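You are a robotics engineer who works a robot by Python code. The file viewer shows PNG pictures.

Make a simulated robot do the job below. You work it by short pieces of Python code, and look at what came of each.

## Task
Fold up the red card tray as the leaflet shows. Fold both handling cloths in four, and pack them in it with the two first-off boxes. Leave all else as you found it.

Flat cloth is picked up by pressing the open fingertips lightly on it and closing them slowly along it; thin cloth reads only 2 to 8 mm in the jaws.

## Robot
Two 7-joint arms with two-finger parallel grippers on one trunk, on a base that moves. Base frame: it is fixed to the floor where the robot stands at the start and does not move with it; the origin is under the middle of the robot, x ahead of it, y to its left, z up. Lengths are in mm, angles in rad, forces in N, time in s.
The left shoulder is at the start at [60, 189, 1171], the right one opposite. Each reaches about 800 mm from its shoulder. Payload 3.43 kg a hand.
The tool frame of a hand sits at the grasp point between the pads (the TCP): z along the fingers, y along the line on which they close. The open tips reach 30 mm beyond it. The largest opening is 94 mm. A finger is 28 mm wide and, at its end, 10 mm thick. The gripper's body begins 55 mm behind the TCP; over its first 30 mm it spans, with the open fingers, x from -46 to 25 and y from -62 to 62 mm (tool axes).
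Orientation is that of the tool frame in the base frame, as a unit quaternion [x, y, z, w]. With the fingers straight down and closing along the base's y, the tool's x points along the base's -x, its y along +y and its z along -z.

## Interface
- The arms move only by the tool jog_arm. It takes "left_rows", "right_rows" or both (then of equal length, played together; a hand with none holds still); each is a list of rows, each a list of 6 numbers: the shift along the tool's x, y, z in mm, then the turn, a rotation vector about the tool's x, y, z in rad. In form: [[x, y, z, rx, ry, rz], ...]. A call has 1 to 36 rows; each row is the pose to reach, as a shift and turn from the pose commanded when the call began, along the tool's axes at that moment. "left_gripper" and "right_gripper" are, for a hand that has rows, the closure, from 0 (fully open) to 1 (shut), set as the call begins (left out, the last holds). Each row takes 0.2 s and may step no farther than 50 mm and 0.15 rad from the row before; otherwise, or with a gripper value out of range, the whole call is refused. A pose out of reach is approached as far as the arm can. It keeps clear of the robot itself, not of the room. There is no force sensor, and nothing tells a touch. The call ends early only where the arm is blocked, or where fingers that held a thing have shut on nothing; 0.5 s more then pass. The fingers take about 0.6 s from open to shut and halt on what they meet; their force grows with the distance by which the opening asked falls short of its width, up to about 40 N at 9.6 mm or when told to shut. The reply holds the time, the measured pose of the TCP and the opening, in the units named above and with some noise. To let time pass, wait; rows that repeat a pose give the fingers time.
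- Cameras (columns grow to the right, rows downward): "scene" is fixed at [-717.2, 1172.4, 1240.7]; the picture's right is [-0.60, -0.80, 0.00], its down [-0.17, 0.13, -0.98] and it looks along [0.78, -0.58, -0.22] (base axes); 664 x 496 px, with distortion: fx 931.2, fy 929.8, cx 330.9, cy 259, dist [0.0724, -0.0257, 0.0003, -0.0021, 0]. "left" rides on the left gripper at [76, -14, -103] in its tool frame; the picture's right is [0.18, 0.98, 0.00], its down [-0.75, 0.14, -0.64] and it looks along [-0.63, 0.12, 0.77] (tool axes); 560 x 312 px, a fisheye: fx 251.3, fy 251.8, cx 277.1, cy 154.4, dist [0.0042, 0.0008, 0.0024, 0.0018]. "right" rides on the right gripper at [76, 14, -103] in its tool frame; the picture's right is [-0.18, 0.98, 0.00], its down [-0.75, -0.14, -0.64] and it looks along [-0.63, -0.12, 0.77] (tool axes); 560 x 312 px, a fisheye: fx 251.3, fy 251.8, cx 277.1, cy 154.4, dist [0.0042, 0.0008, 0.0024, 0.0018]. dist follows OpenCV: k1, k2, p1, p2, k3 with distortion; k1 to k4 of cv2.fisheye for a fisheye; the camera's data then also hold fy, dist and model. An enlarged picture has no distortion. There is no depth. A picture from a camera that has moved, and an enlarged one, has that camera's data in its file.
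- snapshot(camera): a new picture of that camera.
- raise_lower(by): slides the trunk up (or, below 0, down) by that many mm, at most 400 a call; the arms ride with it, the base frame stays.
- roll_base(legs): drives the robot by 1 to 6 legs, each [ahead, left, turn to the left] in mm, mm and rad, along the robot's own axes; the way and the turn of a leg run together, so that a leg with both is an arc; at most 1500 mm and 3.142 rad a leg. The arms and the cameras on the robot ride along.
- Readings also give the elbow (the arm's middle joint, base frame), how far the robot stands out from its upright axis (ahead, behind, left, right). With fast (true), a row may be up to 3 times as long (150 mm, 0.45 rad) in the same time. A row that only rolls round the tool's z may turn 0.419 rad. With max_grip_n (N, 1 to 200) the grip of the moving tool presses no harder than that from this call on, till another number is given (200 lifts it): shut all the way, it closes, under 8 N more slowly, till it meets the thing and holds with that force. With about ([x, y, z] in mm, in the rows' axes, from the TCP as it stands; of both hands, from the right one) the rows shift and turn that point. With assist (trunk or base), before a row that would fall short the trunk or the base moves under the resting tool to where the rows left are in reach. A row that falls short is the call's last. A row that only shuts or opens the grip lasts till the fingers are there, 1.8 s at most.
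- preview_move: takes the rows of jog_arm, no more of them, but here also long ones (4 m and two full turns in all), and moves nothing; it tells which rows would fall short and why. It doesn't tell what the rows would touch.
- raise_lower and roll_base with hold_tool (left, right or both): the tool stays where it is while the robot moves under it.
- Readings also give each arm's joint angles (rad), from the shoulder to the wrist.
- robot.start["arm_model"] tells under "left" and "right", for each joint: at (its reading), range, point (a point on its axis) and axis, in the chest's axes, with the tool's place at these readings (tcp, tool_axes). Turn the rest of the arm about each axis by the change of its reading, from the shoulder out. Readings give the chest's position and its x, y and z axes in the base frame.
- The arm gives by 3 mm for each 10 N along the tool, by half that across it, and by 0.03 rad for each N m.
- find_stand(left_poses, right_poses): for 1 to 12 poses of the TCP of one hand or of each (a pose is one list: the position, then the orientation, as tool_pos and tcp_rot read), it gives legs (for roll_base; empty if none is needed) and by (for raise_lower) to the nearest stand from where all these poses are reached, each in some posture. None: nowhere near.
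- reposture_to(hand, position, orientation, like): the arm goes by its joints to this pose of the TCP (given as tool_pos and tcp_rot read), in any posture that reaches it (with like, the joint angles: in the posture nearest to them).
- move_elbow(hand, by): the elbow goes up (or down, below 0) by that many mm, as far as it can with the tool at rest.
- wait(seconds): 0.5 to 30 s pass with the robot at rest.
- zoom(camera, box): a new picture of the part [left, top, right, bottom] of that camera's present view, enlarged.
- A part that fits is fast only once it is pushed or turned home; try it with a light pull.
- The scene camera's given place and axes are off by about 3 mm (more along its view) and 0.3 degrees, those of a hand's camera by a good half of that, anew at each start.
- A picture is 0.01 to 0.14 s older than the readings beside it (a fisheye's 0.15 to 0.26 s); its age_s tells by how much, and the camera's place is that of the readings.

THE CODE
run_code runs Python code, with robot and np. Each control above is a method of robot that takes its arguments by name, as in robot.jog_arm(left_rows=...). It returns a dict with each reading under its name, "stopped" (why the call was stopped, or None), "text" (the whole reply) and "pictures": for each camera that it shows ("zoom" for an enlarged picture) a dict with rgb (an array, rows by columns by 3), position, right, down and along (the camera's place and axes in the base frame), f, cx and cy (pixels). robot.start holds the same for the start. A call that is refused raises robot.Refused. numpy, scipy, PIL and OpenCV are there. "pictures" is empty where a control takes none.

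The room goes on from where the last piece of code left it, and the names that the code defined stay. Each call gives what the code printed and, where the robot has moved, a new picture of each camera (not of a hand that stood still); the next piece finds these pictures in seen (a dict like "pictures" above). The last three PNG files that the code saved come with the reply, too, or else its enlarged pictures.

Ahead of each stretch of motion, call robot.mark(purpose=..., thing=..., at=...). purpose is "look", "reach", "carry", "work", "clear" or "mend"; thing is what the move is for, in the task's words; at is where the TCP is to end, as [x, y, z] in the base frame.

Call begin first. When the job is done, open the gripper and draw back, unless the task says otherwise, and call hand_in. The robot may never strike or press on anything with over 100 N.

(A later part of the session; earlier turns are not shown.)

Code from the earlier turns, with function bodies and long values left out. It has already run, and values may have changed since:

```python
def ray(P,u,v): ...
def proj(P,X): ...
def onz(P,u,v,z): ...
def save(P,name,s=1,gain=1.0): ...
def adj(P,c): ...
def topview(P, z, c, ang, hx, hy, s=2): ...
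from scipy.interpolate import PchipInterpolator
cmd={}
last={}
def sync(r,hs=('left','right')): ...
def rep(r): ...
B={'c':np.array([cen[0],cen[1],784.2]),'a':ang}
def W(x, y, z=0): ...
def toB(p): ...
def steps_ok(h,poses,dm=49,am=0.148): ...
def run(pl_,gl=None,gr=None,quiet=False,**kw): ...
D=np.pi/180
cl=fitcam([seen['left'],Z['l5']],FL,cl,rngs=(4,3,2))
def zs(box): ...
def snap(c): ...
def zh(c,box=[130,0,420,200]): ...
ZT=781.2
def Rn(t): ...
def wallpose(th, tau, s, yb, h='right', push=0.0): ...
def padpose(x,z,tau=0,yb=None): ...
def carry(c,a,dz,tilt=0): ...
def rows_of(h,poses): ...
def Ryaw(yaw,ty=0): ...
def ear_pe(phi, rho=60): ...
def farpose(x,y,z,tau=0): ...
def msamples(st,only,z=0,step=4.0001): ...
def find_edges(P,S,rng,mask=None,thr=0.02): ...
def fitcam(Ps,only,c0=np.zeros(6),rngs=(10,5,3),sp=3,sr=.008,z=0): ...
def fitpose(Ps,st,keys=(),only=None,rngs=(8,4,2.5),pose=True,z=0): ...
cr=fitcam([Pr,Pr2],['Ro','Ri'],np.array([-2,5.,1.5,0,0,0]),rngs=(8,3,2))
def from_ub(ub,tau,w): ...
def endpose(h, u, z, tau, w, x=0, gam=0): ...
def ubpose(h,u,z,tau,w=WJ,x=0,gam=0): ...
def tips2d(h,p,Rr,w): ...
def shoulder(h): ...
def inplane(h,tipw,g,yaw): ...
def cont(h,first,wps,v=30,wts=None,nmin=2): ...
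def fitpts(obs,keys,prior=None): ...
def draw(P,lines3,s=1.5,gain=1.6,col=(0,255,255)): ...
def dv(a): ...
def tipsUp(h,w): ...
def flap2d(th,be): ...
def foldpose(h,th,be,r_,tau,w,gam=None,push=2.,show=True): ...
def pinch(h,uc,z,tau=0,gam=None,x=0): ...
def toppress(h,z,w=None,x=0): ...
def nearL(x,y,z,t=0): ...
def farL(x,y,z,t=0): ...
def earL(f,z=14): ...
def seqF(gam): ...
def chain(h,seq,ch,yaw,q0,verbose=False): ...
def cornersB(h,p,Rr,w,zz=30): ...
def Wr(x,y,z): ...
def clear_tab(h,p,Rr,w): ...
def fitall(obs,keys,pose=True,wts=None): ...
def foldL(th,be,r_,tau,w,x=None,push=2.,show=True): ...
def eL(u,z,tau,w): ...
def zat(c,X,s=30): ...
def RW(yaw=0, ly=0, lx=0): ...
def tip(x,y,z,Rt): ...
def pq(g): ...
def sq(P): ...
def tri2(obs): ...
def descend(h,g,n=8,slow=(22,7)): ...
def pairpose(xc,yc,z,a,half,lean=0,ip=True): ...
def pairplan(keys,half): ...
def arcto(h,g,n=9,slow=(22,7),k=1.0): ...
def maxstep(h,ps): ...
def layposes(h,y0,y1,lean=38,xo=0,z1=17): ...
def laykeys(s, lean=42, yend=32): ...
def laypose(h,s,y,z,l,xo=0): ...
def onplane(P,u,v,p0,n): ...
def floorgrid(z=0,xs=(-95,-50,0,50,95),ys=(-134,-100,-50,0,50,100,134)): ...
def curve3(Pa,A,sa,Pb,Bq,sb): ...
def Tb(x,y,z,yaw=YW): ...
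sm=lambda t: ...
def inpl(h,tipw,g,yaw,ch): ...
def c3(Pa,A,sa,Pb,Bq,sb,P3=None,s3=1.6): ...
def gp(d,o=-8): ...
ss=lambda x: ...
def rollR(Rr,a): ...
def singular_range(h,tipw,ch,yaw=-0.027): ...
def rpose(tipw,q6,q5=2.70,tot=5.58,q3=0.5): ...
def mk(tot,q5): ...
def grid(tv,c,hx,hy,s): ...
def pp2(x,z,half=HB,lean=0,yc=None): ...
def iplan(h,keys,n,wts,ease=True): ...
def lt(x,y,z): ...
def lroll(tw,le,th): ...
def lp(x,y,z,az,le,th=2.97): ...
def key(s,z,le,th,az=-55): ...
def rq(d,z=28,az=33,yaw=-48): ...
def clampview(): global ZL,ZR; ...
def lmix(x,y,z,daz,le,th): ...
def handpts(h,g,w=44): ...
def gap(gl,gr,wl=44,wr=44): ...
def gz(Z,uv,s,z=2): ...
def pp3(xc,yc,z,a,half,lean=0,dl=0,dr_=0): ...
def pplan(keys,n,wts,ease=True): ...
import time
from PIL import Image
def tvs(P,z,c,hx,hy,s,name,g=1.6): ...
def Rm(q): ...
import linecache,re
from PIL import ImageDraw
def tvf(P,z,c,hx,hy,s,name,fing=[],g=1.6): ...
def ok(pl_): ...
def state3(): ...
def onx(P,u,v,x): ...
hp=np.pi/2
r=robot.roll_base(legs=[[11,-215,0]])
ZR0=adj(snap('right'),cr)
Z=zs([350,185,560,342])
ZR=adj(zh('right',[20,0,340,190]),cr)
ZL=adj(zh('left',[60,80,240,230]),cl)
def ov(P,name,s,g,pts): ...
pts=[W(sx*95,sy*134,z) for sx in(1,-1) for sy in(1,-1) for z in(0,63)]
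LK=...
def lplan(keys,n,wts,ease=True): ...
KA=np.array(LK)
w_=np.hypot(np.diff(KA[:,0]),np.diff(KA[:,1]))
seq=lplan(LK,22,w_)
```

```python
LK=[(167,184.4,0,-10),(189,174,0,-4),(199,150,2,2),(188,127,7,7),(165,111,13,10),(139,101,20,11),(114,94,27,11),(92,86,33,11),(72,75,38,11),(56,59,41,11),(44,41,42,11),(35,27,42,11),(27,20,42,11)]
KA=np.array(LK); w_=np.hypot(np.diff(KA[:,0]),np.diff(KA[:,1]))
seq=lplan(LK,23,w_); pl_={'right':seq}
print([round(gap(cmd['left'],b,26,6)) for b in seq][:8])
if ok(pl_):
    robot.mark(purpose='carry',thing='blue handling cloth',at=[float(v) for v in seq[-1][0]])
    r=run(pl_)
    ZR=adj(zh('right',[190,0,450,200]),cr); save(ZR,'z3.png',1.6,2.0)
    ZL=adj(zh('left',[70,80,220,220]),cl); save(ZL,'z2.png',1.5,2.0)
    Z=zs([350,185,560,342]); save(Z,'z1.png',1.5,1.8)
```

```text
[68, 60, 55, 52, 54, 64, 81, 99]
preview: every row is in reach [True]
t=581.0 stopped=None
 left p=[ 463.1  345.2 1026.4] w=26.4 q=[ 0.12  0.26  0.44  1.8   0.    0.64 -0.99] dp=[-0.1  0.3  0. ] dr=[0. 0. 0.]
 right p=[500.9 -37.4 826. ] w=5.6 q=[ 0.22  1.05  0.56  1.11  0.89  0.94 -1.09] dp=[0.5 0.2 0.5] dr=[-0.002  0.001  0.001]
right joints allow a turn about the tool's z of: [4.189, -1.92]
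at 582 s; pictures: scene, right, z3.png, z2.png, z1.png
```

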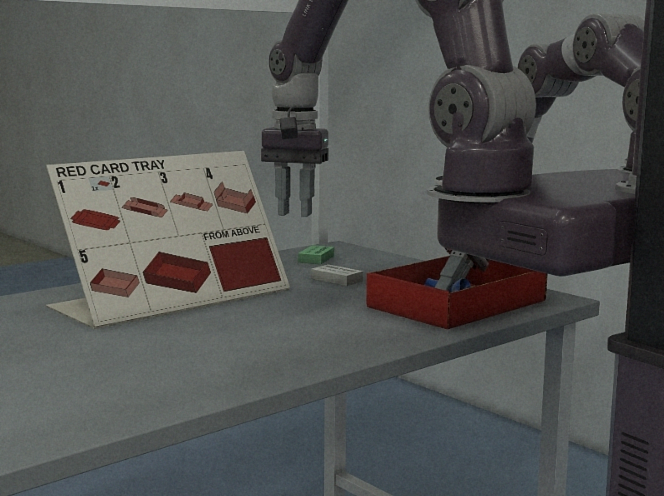

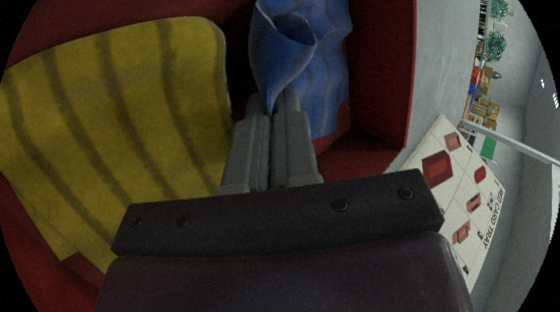

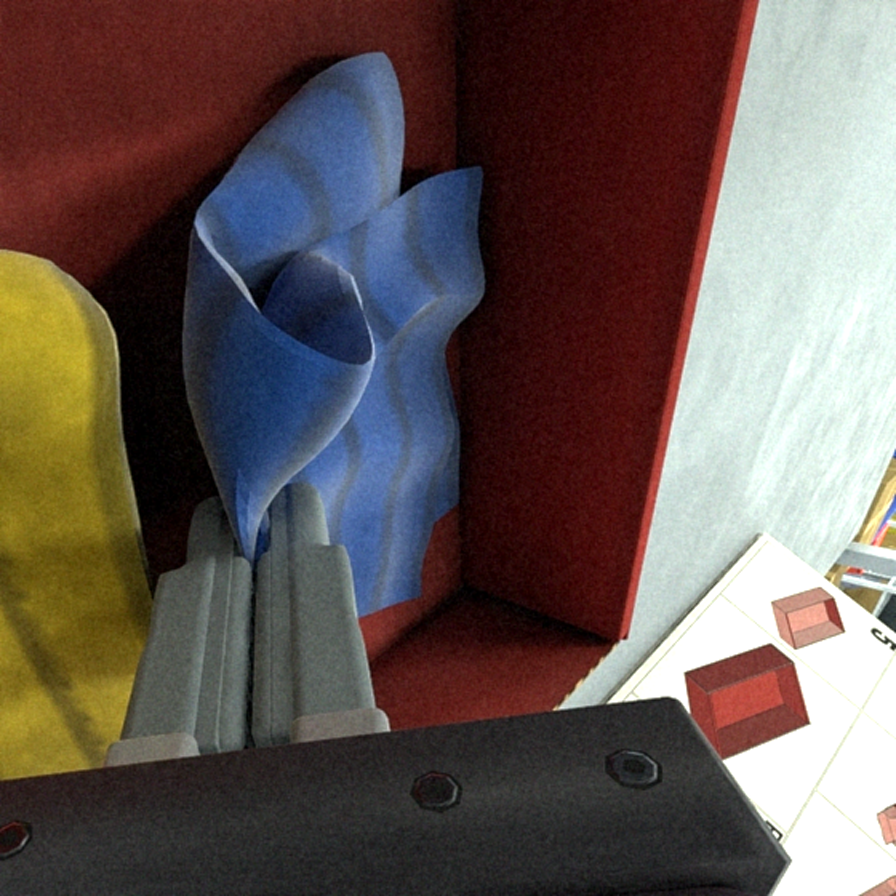

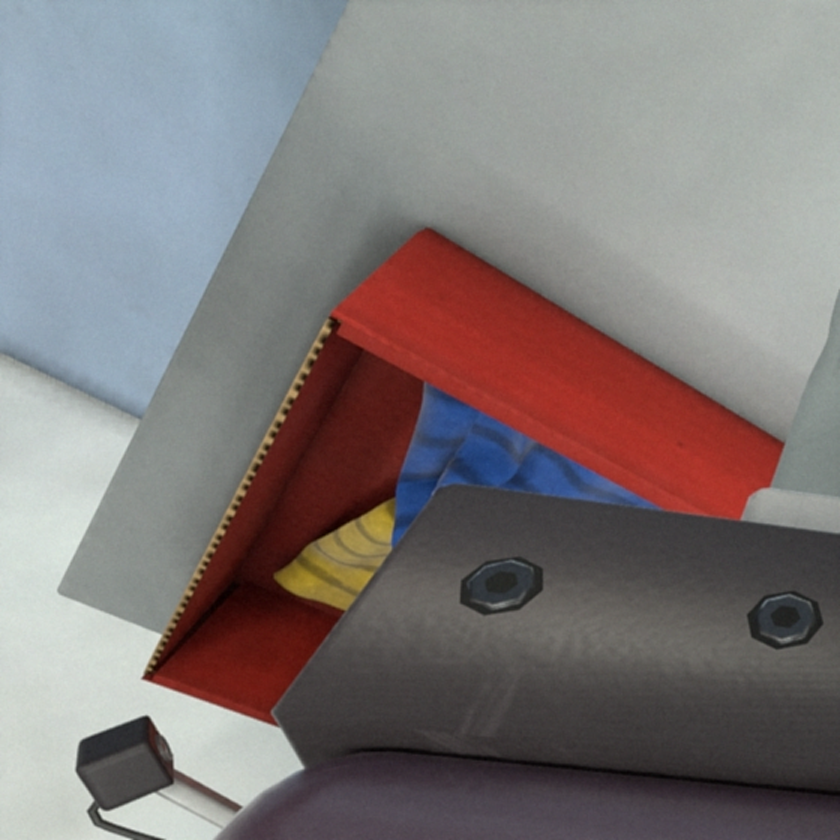

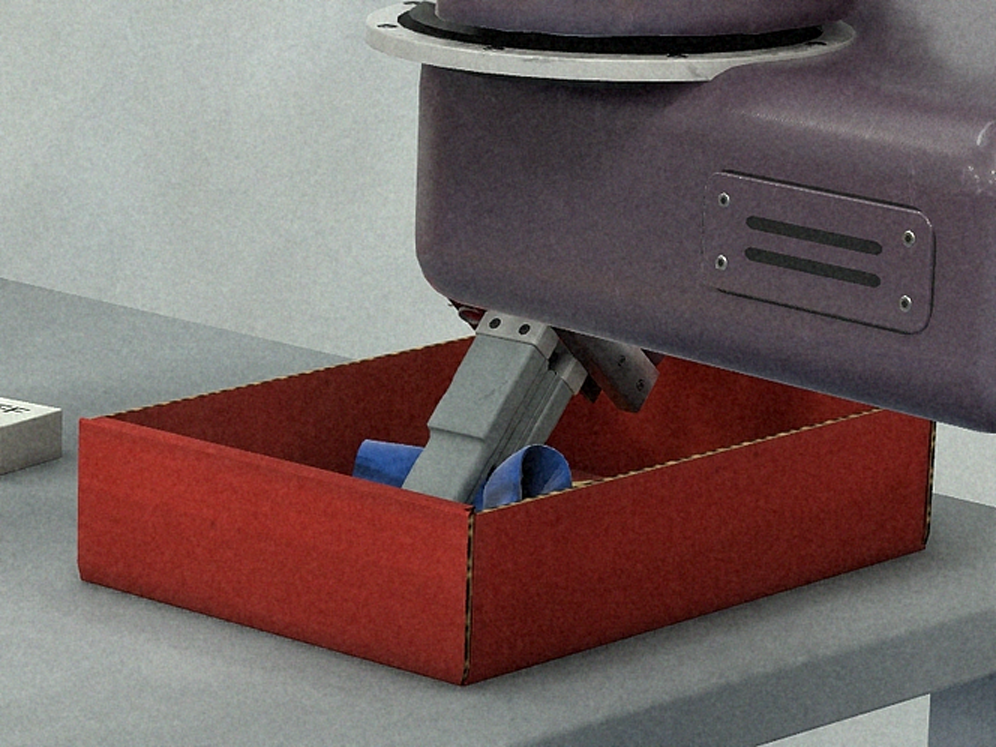

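```python
seq1=[laypose('right',1,*v) for v in [(22,19,42,11),(19,19,42,11)]]
RK=[(19,19,42,11),(8,20,42,11),(-4,27,42,11),(-6,44,39,11),(14,80,28,8),(35,135,10,4),(45,165,2,0)]
seq2=[laypose('right',1,19,19,42,11)]+lplan(RK,14,[14,16,20,50,70,34])
if ok({'right':seq1+seq2}):
    r=run({'right':seq1},quiet=True)
    robot.mark(purpose='clear',thing='blue handling cloth',at=[float(v) for v in seq2[-1][0]])
    r=run({'right':seq2},gr=1-22/94)
    ZR=adj(zh('right',[90,0,420,170]),cr); save(ZR,'z3.png',1.8,2.0)
    tv=topview(ZR,784.2+8,W(0,0),B['a'],105,145,3.4); save(tv,'t1.png',1,2.0)
    Z=zs([350,185,560,342]); save(Z,'z1.png',1.5,1.8)
```

```text
preview: every row is in reach [True]
t=589.5 stopped=None
 left p=[ 463.1  345.9 1026.2] w=26.4 q=[ 0.12  0.24  0.49  1.76  0.    0.64 -0.99] dp=[-0.1  1.  -0.2] dr=[0. 0. 0.]
 right p=[485.3  -1.1 978.5] w=21.6 q=[-0.17  0.56  0.26  1.77  0.06  0.55 -0.01] dp=[-0.5  0.7  0.3] dr=[-0.001 -0.006 -0.001]
right joints allow a turn about the tool's z of: [2.967, -2.967]
at 590 s; pictures: scene, right, z3.png, t1.png, z1.png
```

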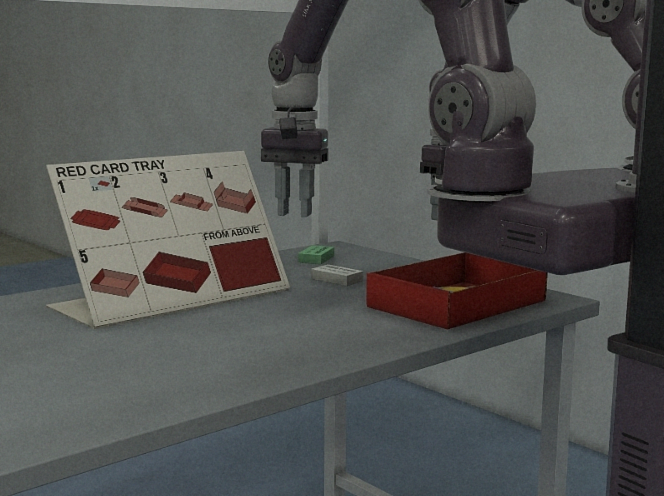

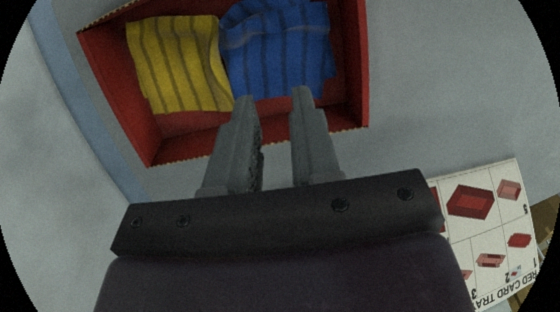

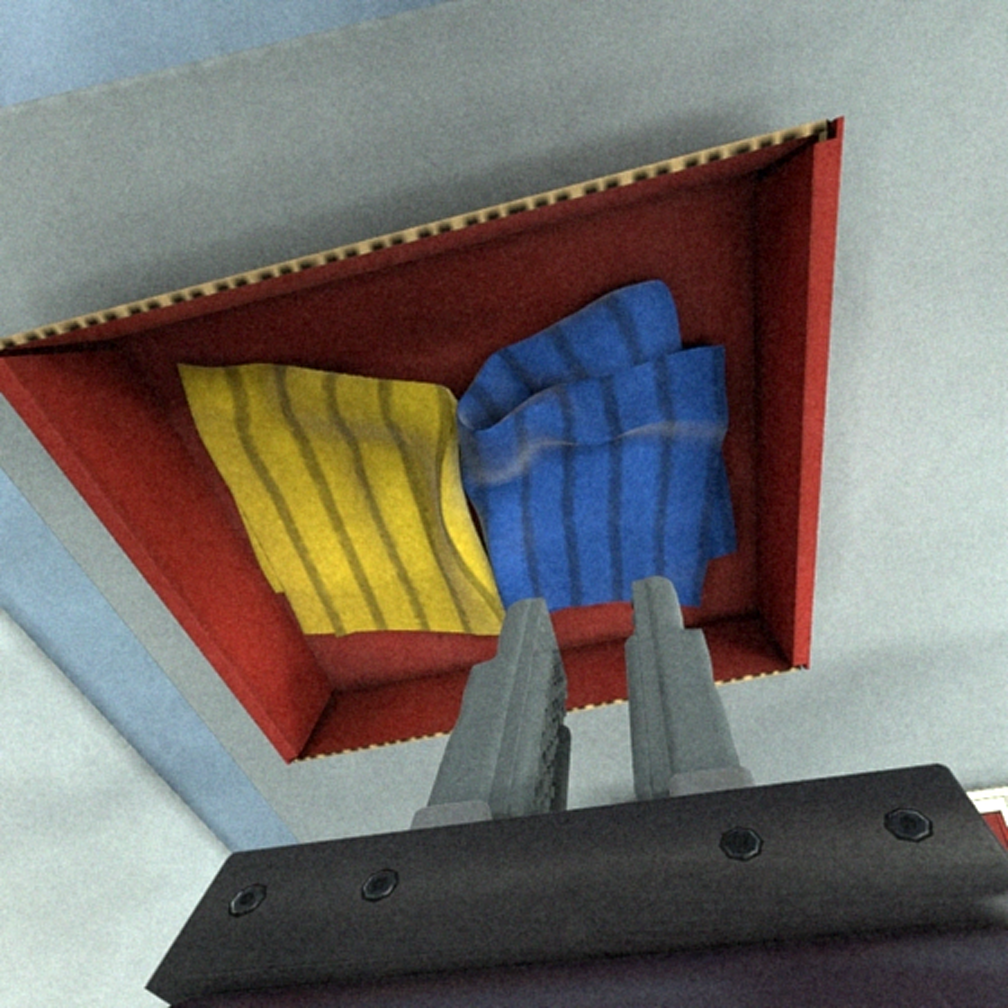

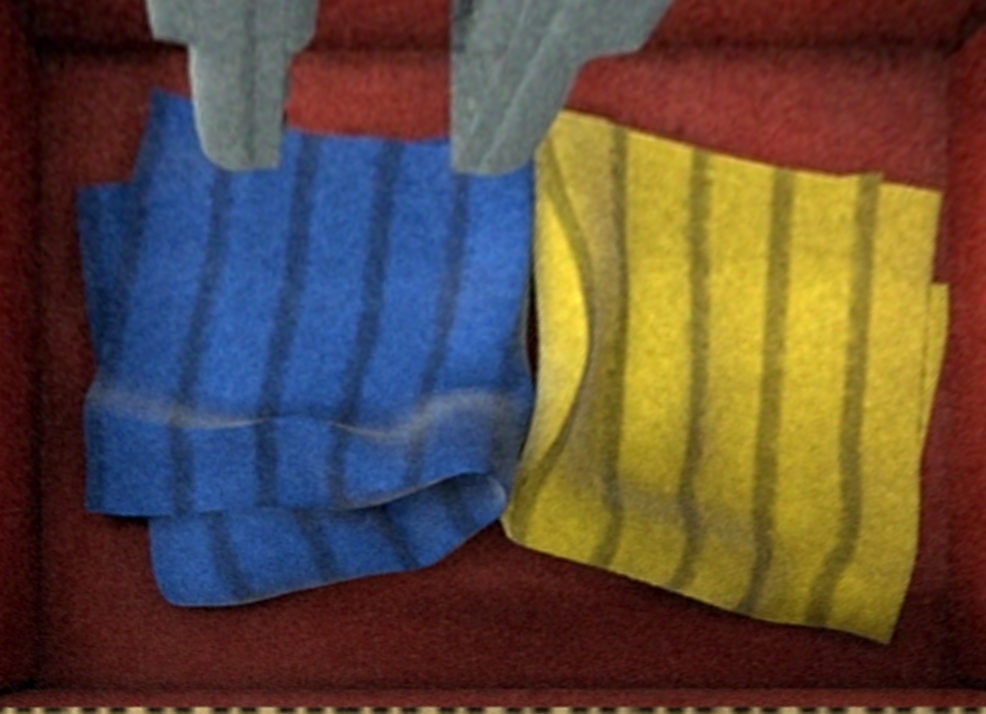

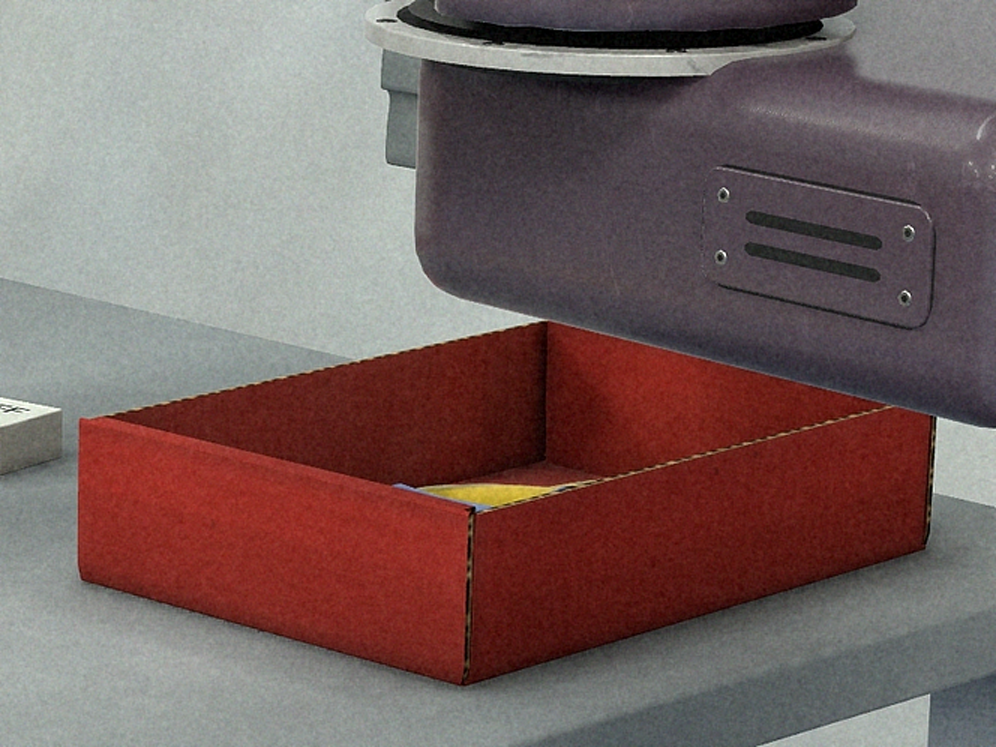

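```python
rr=last['r']; chp=np.array(rr['chest position']); hd=rr['robot x, y, heading'][2]
rv=328*np.array([np.cos(hd),np.sin(hd)])
WB=np.array([774.5,25.8]); GB=np.array([964.1,-59.4])
# leaflet's right edge
Zs=zs([230,140,310,300]); save(Zs,'z1.png',1.5,1.5)
ZRf=adj(zh('right',[400,140,560,312]),cr); save(ZRf,'z3.png',1.5,1.3)
def yaw_of(h): return np.arctan2(-cmd[h][1][1,0],-cmd[h][1][0,0])
tl=cmd['left'][0]+cmd['left'][1]@[0,0,30]; tr=cmd['right'][0]+cmd['right'][1]@[0,0,30]; print(tl,tr,yaw_of('left'),yaw_of('right'))
hl=WB-rv; hr=GB-rv
Lk=[(tl[0],tl[1],tl[2]-ZT,0,yaw_of('left')),(455,200,185,0,-0.4),(hl[0],hl[1],125,0,13*D)]
Rk=[(tr[0],tr[1],tr[2]-ZT,0,yaw_of('right')),(575,-35,150,3,1.15),(hr[0],hr[1],112,7,125*D)]
for n in range(10,30):
    pl_={'left':iplan('left',Lk,n,[1,1]),'right':iplan('right',Rk,n,[1,1])}
    if all(steps_ok(h,pl_[h],45) for h in pl_):break
print(n,[round(gap(a,b,76,76)) for a,b in zip(pl_['left'],pl_['right'])]); ok(pl_)
for h in pl_:
    Q,e,m=chain(h,pl_[h],chp,hd,np.array(rr[h+'_joint angles'])); print(h,Q[-1].round(2),round(e,1))
print(rr['stands out'])
```

```text
[463.334 344.902 996.4  ] [485.742  -0.761 948.2  ] -0.9022566373249049 0.09735377487388519
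18 [192, 184, 175, 166, 155, 144, 133, 122, 111, 101, 91, 83, 75, 69, 64, 60, 57, 55]
preview: every row is in reach [True, True]
left [-0.66  0.67  0.45  1.39  0.    0.63  0.91] 0.0
right [-0.05  1.05  0.1   1.18  0.    0.68 -2.16] 0.0
[500.0, 250.0, 300.0, 260.0]
at 590 s; pictures: scene, z1.png, z3.png
```

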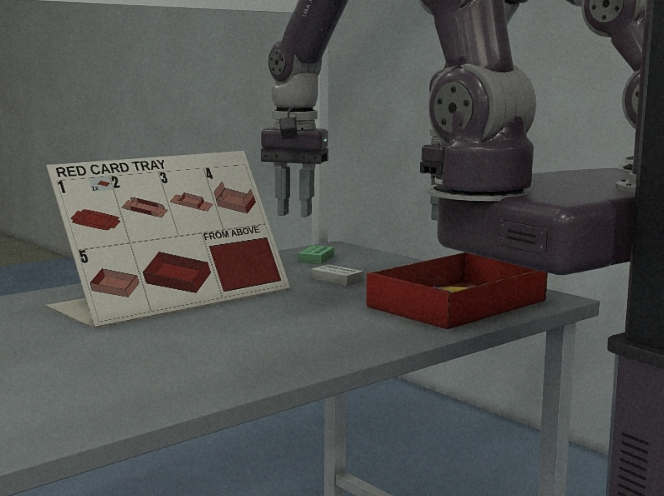

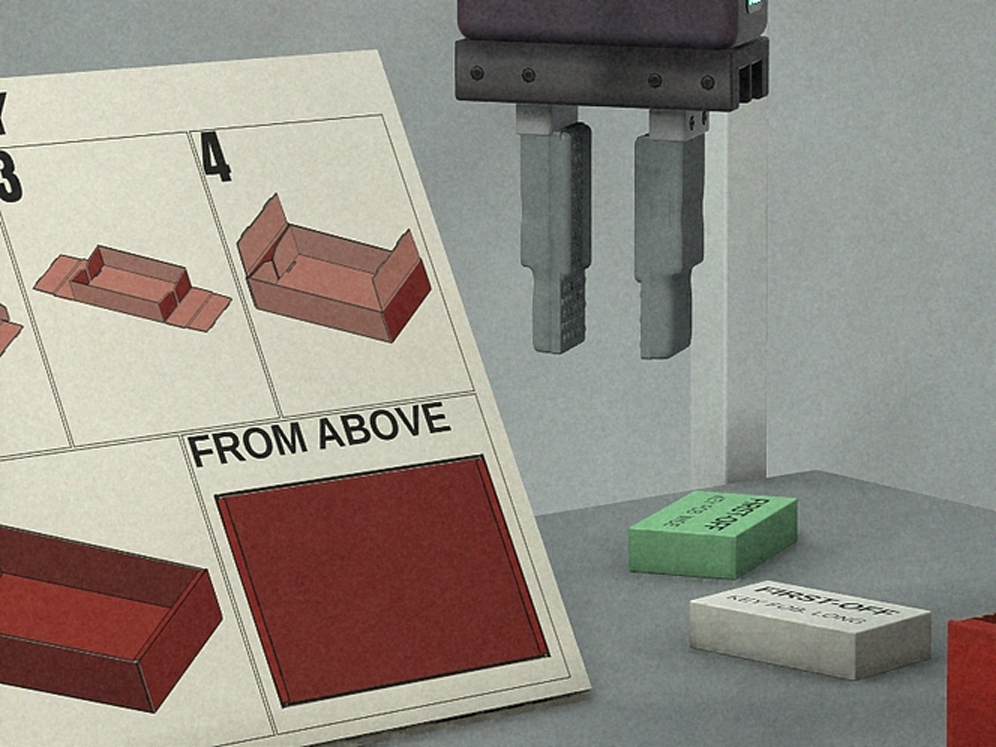

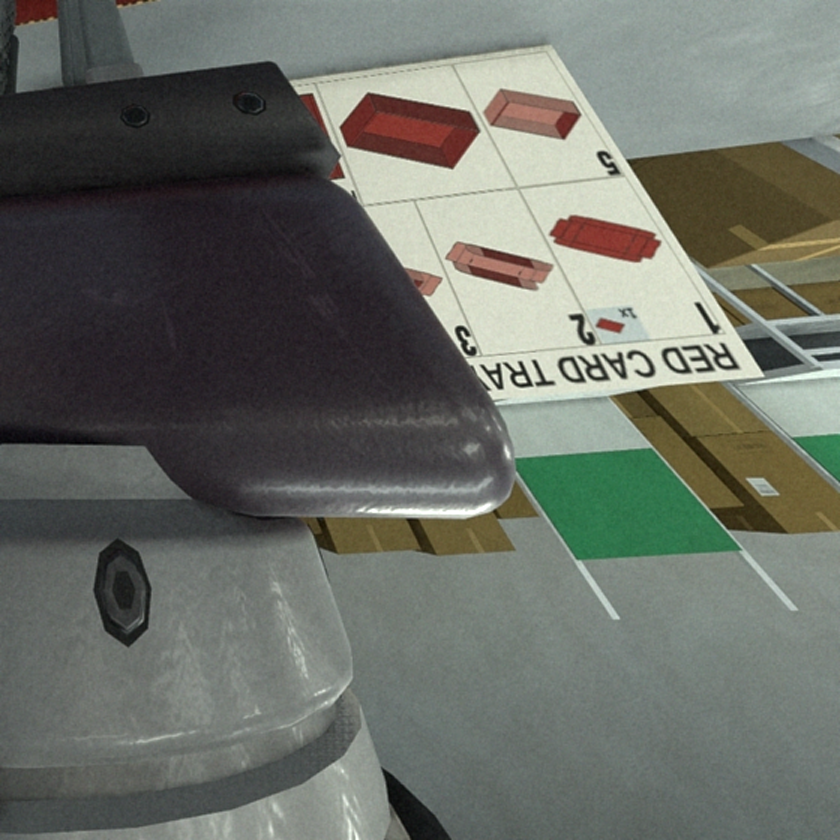

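```python
def ony(P,u,v,y):
    o,d=ray(P,u,v); return o+d*(y-o[1])/d[1]
print('leaflet foot',onz(Zs,592/1.5,690/1.5,ZT).round(),'top',ony(Zs,378/1.5,49/1.5,140).round(),'post',onz(Zs,728/1.5,482/1.5,ZT).round(),onz(Zs,767/1.5,476/1.5,ZT).round())
wq=np.array([onz(Zs,u/1.5,v/1.5,802.7) for u,v in[(690,599),(771,581),(931,611),(856,633)]]); gq=np.array([onz(Zs,u/1.5,v/1.5,802.7) for u,v in[(628,529),(693,491),(797,498),(737,536)]])
print(wq.round(1),wq.mean(0)); print(gq.round(1),gq.mean(0))
# left arm's points against the leaflet's right edge after the roll
e0=np.array([775,135,ZT]); e1=ony(Zs,378/1.5,49/1.5,140)
for zt in(125,5):
    g=inplane('left',np.array([hl[0],hl[1],ZT+zt]),0,13*D); a,ra=handpts('left',g,76); a=a+[*rv,0]
    E=e0+np.linspace(0,1,30)[:,None]*(e1-e0); print(zt,(np.linalg.norm(a[:,None]-E[None],axis=2)-ra[:,None]).min().round())
```

```text
leaflet foot [776. 140. 781.] top [ 941.  140. 1043.] post [1103. -175.  781.] [1104. -201.  781.]
[[816.6  58.  802.7]
 [824.4   6.7 802.7]
 [734.7 -14.5 802.7]
 [721.4  38.2 802.7]] [774.283  22.109 802.7  ]
[[ 955.2   -5.6  802.7]
 [1010.4  -84.3  802.7]
 [ 966.  -116.1  802.7]
 [ 911.5  -38.5  802.7]] [960.766 -61.127 802.7  ]
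125 84.0
5 48.0
at 590 s; pictures: none, as the robot has not moved
```

```python
robot.mark(purpose='reach',thing='the two first-off boxes',at=[774.5,25.8,817.])
r=run(pl_,gl=1-76/94,gr=1-76/94)
if not r['stopped']:
    r=robot.roll_base(legs=[[328,0,0]]); sync(r); last['r']=r; rep(r); print(r['robot x, y, heading'],r['chest position'],r['text'][-300:])
    ZL=adj(zh('left',[190,0,370,130]),cl); save(ZL,'z2.png',1.5,1.5)
    ZR=adj(zh('right',[190,0,370,130]),cr); save(ZR,'z3.png',1.5,1.6)
    Zs=zs([270,170,390,300]); save(Zs,'z1.png',1.5,1.5)
```

```text
t=594.2 stopped=None
 left p=[447.1  36.3 936.1] w=75.6 q=[-0.65  0.66  0.46  1.4  -0.    0.62  0.9 ] dp=[ 0.5  1.6 -0.1] dr=[ 0.002  0.002 -0.006]
 right p=[632.7 -51.  922.7] w=76.4 q=[-0.05  1.03  0.13  1.17 -0.    0.68 -2.15] dp=[ 0.1 -0.4 -0.3] dr=[-0.     0.001 -0.002]
left joints allow a turn about the tool's z of: [3.84, -2.094] right joints allow a turn about the tool's z of: [5.061, -0.873]
t=597.0 stopped=None
 left p=[772.2  23.4 936.1] w=75.6 q=[-0.65  0.66  0.46  1.4  -0.    0.63  0.91] dp=[0. 0. 0.] dr=[0. 0. 0.]
 right p=[957.8 -65.  922.1] w=76.4 q=[-0.05  1.03  0.13  1.17 -0.    0.68 -2.15] dp=[0. 0. 0.] dr=[0. 0. 0.]
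[361.6, 118.0, -0.037] [364.7, 115.7, 1177.1] 152]
right_elbow: [710.1, -68.0, 1290.0]
trunk travel left (down, up): [-750.0, 240.0]
robot x, y, heading: [361.6, 118.0, -0.037]
stands out: [650.0, 240.0, 280.0, 260.0]
chest position: [364.7, 115.7, 1177.1]
chest axes: [[0.9994, -0.0356, -0.0031], [0.0356, 0.9994, 0.0008], [0.003, -0.0009, 1.0]]
at 597 s; pictures: scene, right, left, z2.png, z3.png, z1.png
```

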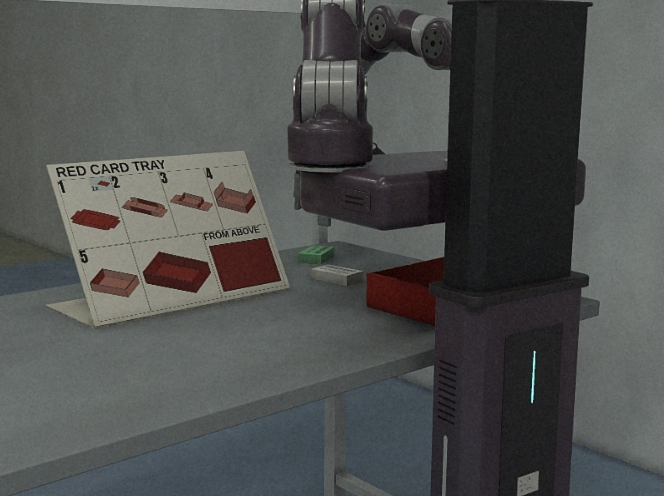

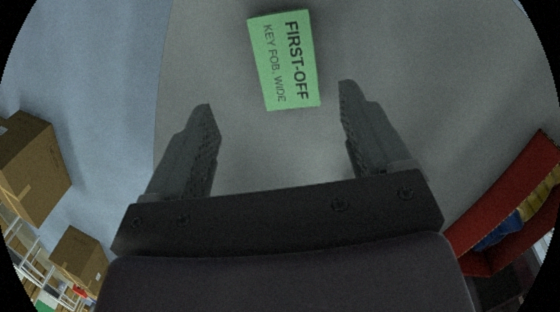

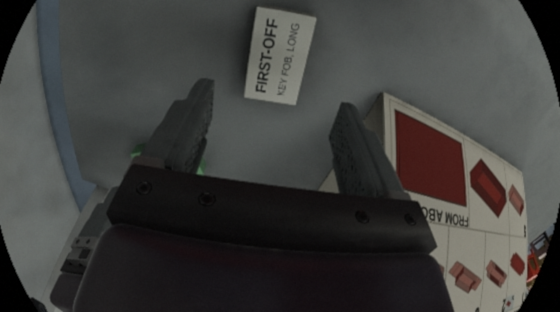

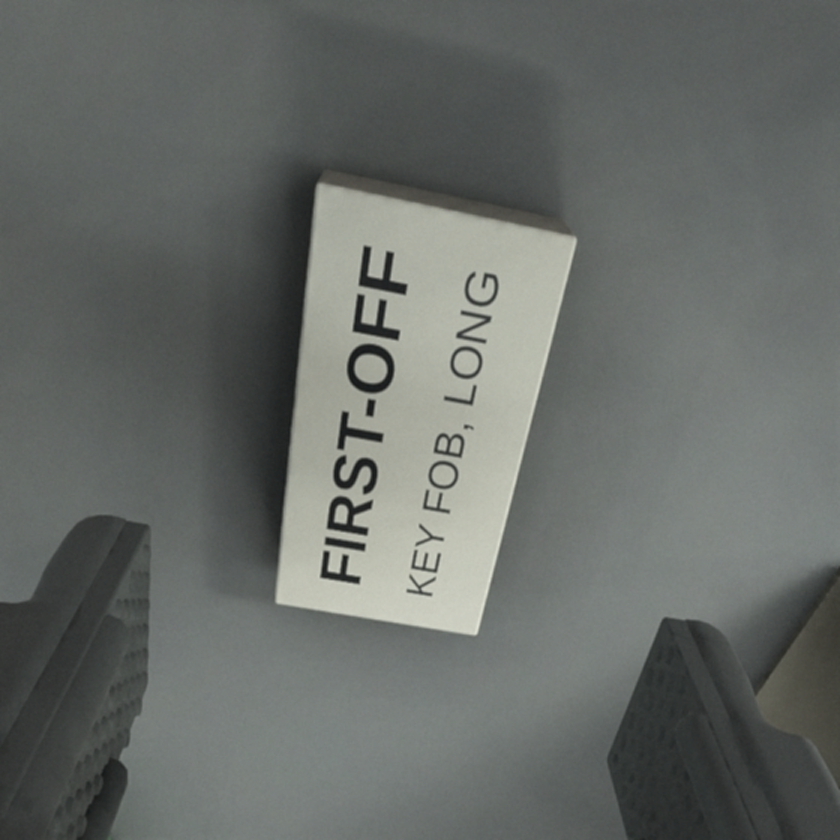

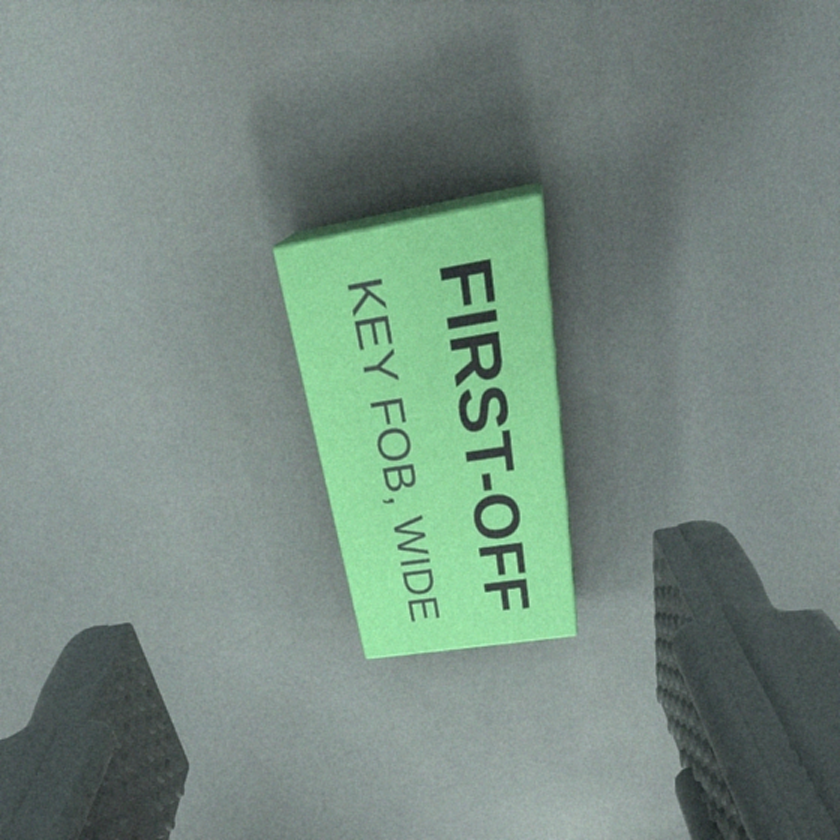

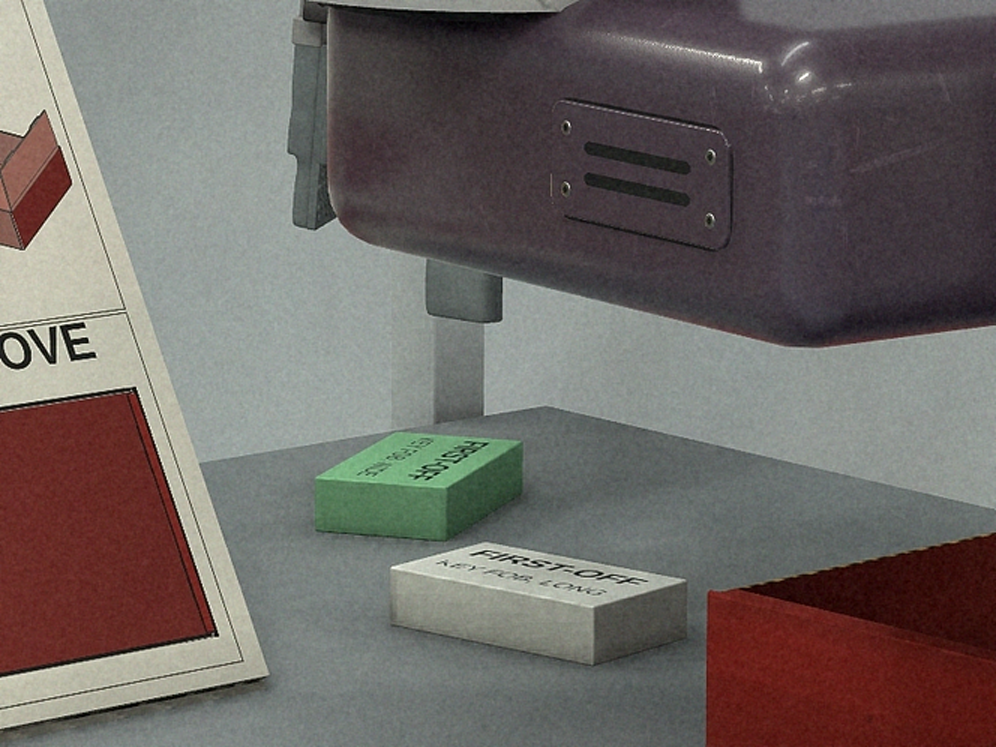

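```python
def rect(P,uvs,z):
    q=np.array([onz(P,u/1.5,v/1.5,z) for u,v in uvs]); a=(q[3]-q[0])+(q[2]-q[1]); b=(q[1]-q[0])+(q[2]-q[3])
    return q.mean(0),np.arctan2(a[1],a[0]),np.linalg.norm(a)/2,np.linalg.norm(b)/2
cw=rect(ZL,[(317,182),(577,238),(478,635),(276,603)],802.7); cg=rect(ZR,[(273,248),(543,192),(577,636),(366,659)],802.7)
print(cw[0].round(1),cw[1]/D,cw[2:]); print(cg[0].round(1),cg[1]/D,cg[2:])
# the fingers as each camera sees them
for h,P,uvs in(('left',ZL,[(150,525),(666,618)]),('right',ZR,[(131,623),(653,530)])):
    p_,R_=cmd[h]; X=[onplane(P,u/1.5,v/1.5,p_+R_@[0,0,30],R_[:,2]) for u,v in uvs]; print(h,[(R_.T@(x-p_)).round(1) for x in X])
print(shoulder('left'),shoulder('right'))
```

```text
[773.1  25.4 802.7] 13.741072487448784 (np.float64(94.98705167811333), np.float64(54.90972805179378))
[959.6 -61.1 802.7] 123.99590103702288 (np.float64(95.39824849336934), np.float64(55.213448432915335))
left [array([ 14.1, -38.7,  30. ]), array([14.3, 37.9, 30. ])]
right [array([  6.1, -41.1,  30. ]), array([ 5.8, 39.1, 30. ])]
[ 430.094  302.497 1177.469] [ 416.652  -74.877 1177.267]
at 597 s; pictures: none, as the robot has not moved
```

```python
def tipof(h): return cmd[h][0]+cmd[h][1]@[0,0,30]
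tl=tipof('left'); tr=tipof('right')
Lk=[(tl[0],tl[1],tl[2]-ZT,0,yaw_of('left')),(773.1,25.4,50,0,13.7*D),(773.1,25.4,9.5,0,13.7*D)]
Rk=[(tr[0],tr[1],tr[2]-ZT,7,yaw_of('right')),(962,-66,46,2,124*D),(962,-66,6.5,0,124*D)]
pl_={'left':iplan('left',Lk,9,[1.3,1]),'right':iplan('right',Rk,9,[1.3,1])}
if ok(pl_):
    r=run(pl_,gl=1-70/94,gr=1-70/94)
    ZL=adj(zh('left',[170,10,390,200]),cl); save(ZL,'z2.png',1.4,1.5)
    ZR=adj(zh('right',[170,10,390,200]),cr); save(ZR,'z3.png',1.4,1.6)
    Zs=zs([285,225,375,295]); save(Zs,'z1.png',1.5,1.6)
```

```text
preview: every row is in reach [True, True]
t=599.7 stopped=None
 left p=[773.   25.2 821.2] w=70.8 q=[-0.65  0.94  0.51  1.23 -0.    0.45  0.93] dp=[-0.1 -0.2  0.5] dr=[ 0.    -0.002  0.001]
 right p=[961.3 -65.5 818.9] w=70.4 q=[-0.05  1.43  0.05  0.82  0.    0.84 -2.15] dp=[-0.7  0.5  1.2] dr=[ 0.003 -0.004 -0.001]
left joints allow a turn about the tool's z of: [3.84, -2.094] right joints allow a turn about the tool's z of: [5.061, -0.873]
at 600 s; pictures: scene, right, left, z2.png, z3.png, z1.png
```

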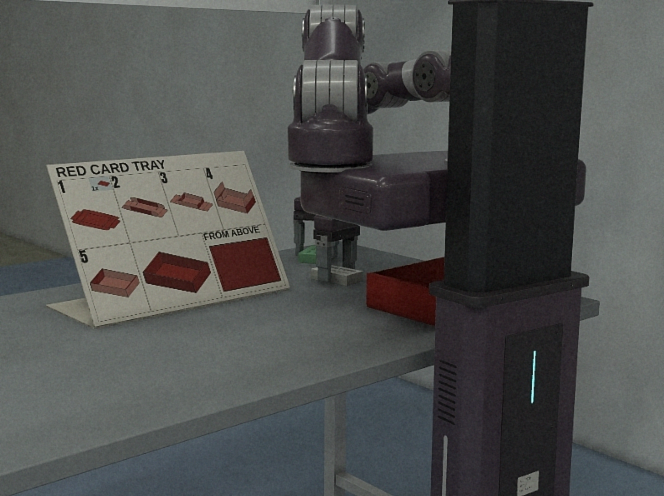

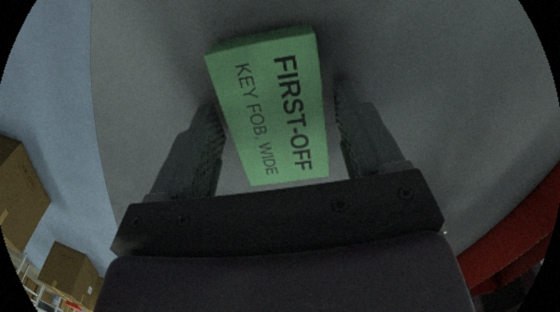

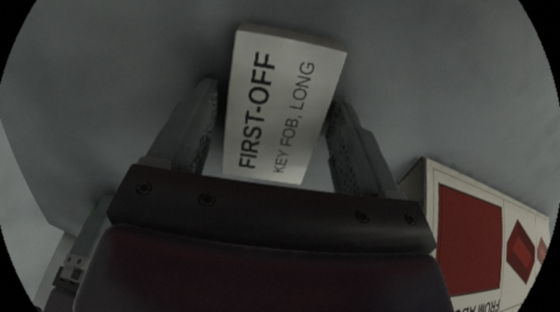

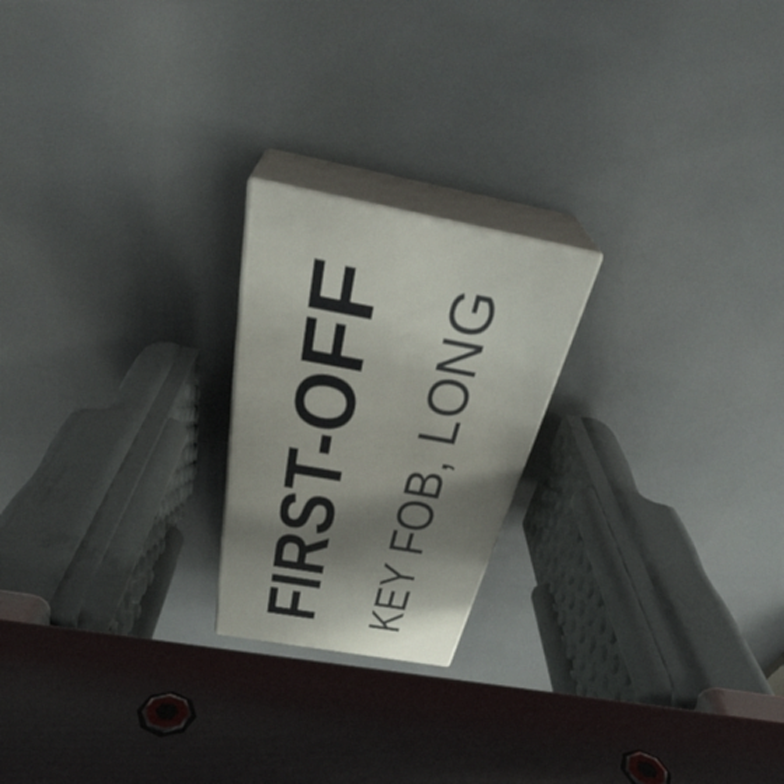

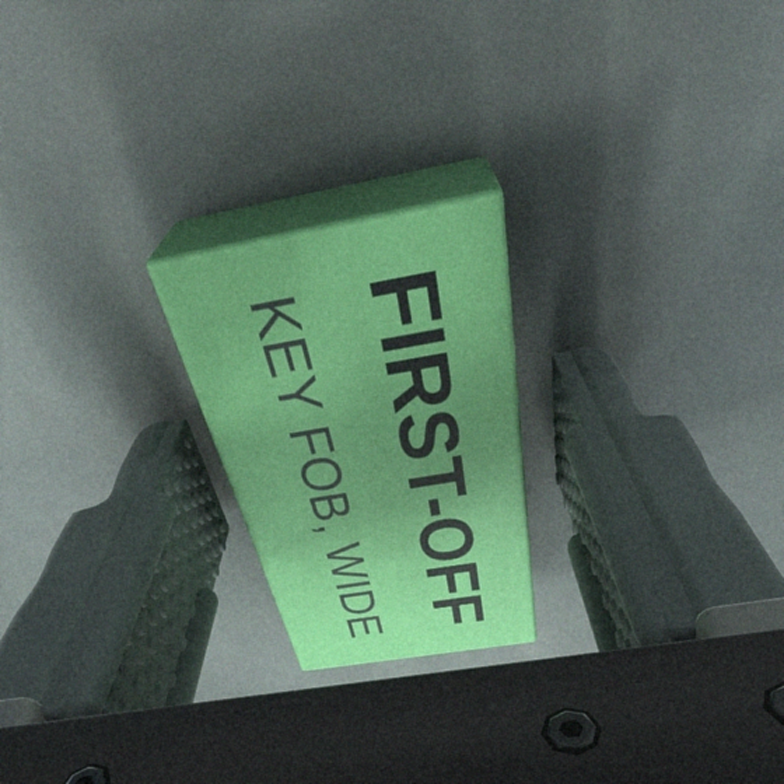

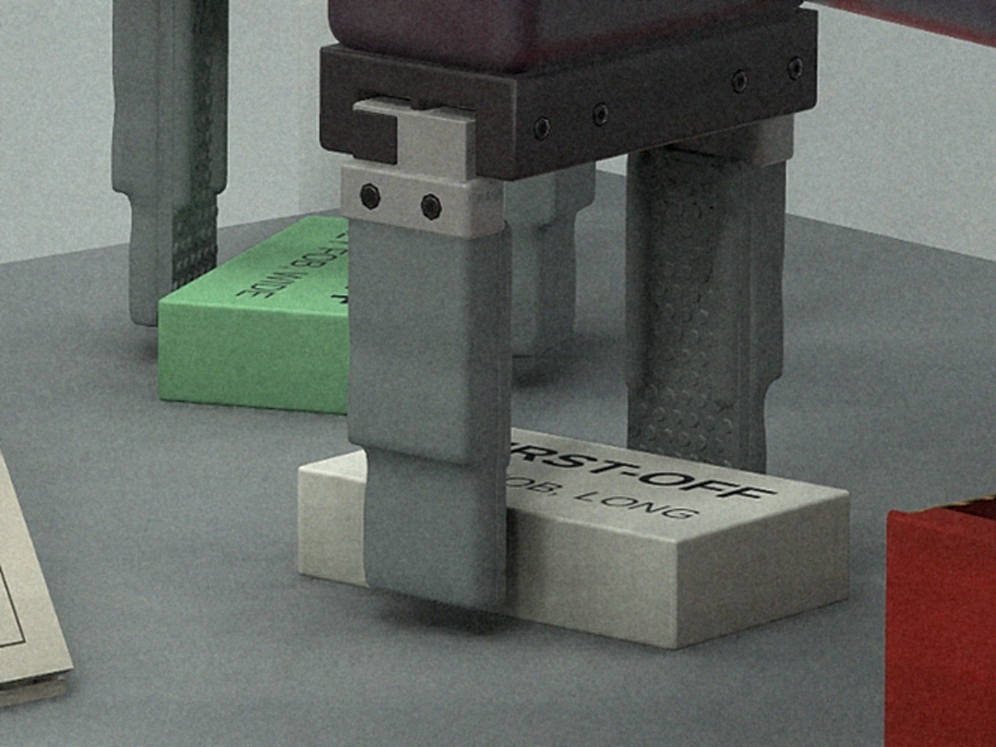

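```python
r=run({h:[cmd[h]]*3 for h in('left','right')},gl=1,gr=1,max_grip_n=7)
hd=r['robot x, y, heading'][2]; rv=250*np.array([np.cos(hd),np.sin(hd)])
PLt=W(10,60,0)[:2]; PRt=W(-3,-68,0)[:2]+np.array([3.5,-5])
hl=PLt+rv; hr=PRt+rv; yl=B['a']-hp; yr=B['a']+hp
Lk=[(773.1,25.4,9.5,0,13.7*D),(772,25,45,0,10*D),(758,18,98,0,-35*D),(hl[0],hl[1],116,0,yl)]
Rk=[(962,-66,6.5,0,124*D),(957,-67,42,2,123*D),(870,-92,96,2,110*D),(hr[0],hr[1],112,0,yr)]
for n in range(10,30):
    pl_={'left':iplan('left',Lk,n,[0.55,1,1]),'right':iplan('right',Rk,n,[0.55,1,1])}
    if all(steps_ok(h,pl_[h],40) for h in pl_):break
print(n,[round(gap(a,b,55,55)) for a,b in zip(pl_['left'],pl_['right'])])
good=ok(pl_) and 50<r['left_gripper_width']<57 and 50<r['right_gripper_width']<57
if good:
    robot.mark(purpose='carry',thing='the two first-off boxes',at=[float(PLt[0]),float(PLt[1]),830.])
    r=run(pl_)
```

```text
t=601.7 stopped=None
 left p=[772.7  25.2 820.9] w=54.0 q=[-0.65  0.94  0.51  1.23 -0.    0.45  0.93] dp=[-0.4 -0.2  0.2] dr=[ 0.    -0.002  0.001]
 right p=[961.4 -64.8 818.6] w=54.0 q=[-0.05  1.44  0.05  0.8  -0.    0.85 -2.14] dp=[-0.6  1.2  0.9] dr=[-0.001  0.003  0.001]
left joints allow a turn about the tool's z of: [3.84, -2.094] right joints allow a turn about the tool's z of: [5.061, -0.873]
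21 [69, 68, 67, 65, 64, 63, 60, 56, 50, 45, 40, 35, 31, 29, 27, 26, 26, 28, 31, 34, 38]
preview: every row is in reach [True, True]
t=606.3 stopped=None
 left p=[742.5   6.2 927.7] w=54.0 q=[-0.72  0.64  0.49  1.43  0.    0.58 -0.72] dp=[-0.5 -0.6  0.5] dr=[-0.     0.006  0.   ]
 right p=[ 744.1 -126.4  924.3] w=54.0 q=[ 0.12  0.49  0.47  1.9   0.01  0.28 -1.83] dp=[-1.9  0.5  1.1] dr=[ 0.003  0.    -0.001]
left joints allow a turn about the tool's z of: [2.269, -3.665] right joints allow a turn about the tool's z of: [4.712, -1.047]
at 606 s; pictures: scene, right, left
```

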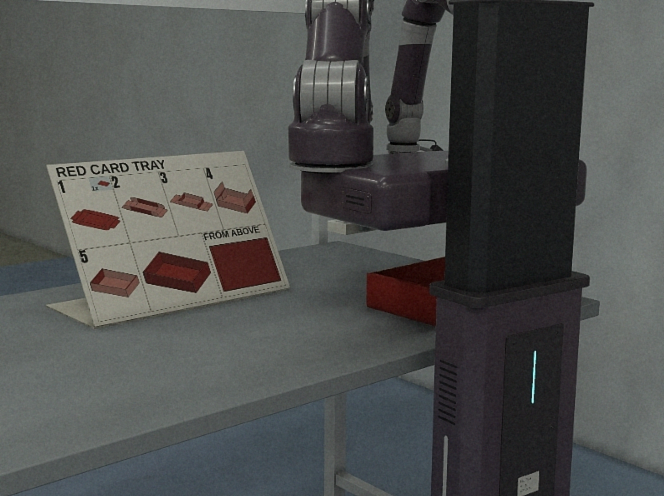

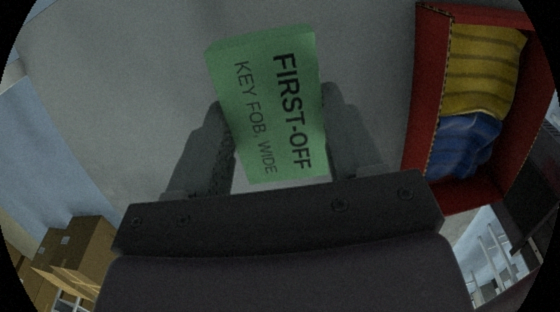

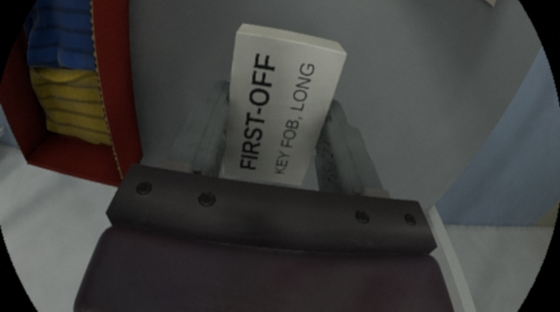

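```python
ZR=adj(zh('right',[420,10,545,200]),cr); save(ZR,'z3.png',1.7,2.6)
ZL=adj(zh('left',[5,0,135,160]),cl); save(ZL,'z2.png',1.7,2.8)
```

```text
at 606 s; pictures: z3.png, z2.png
```

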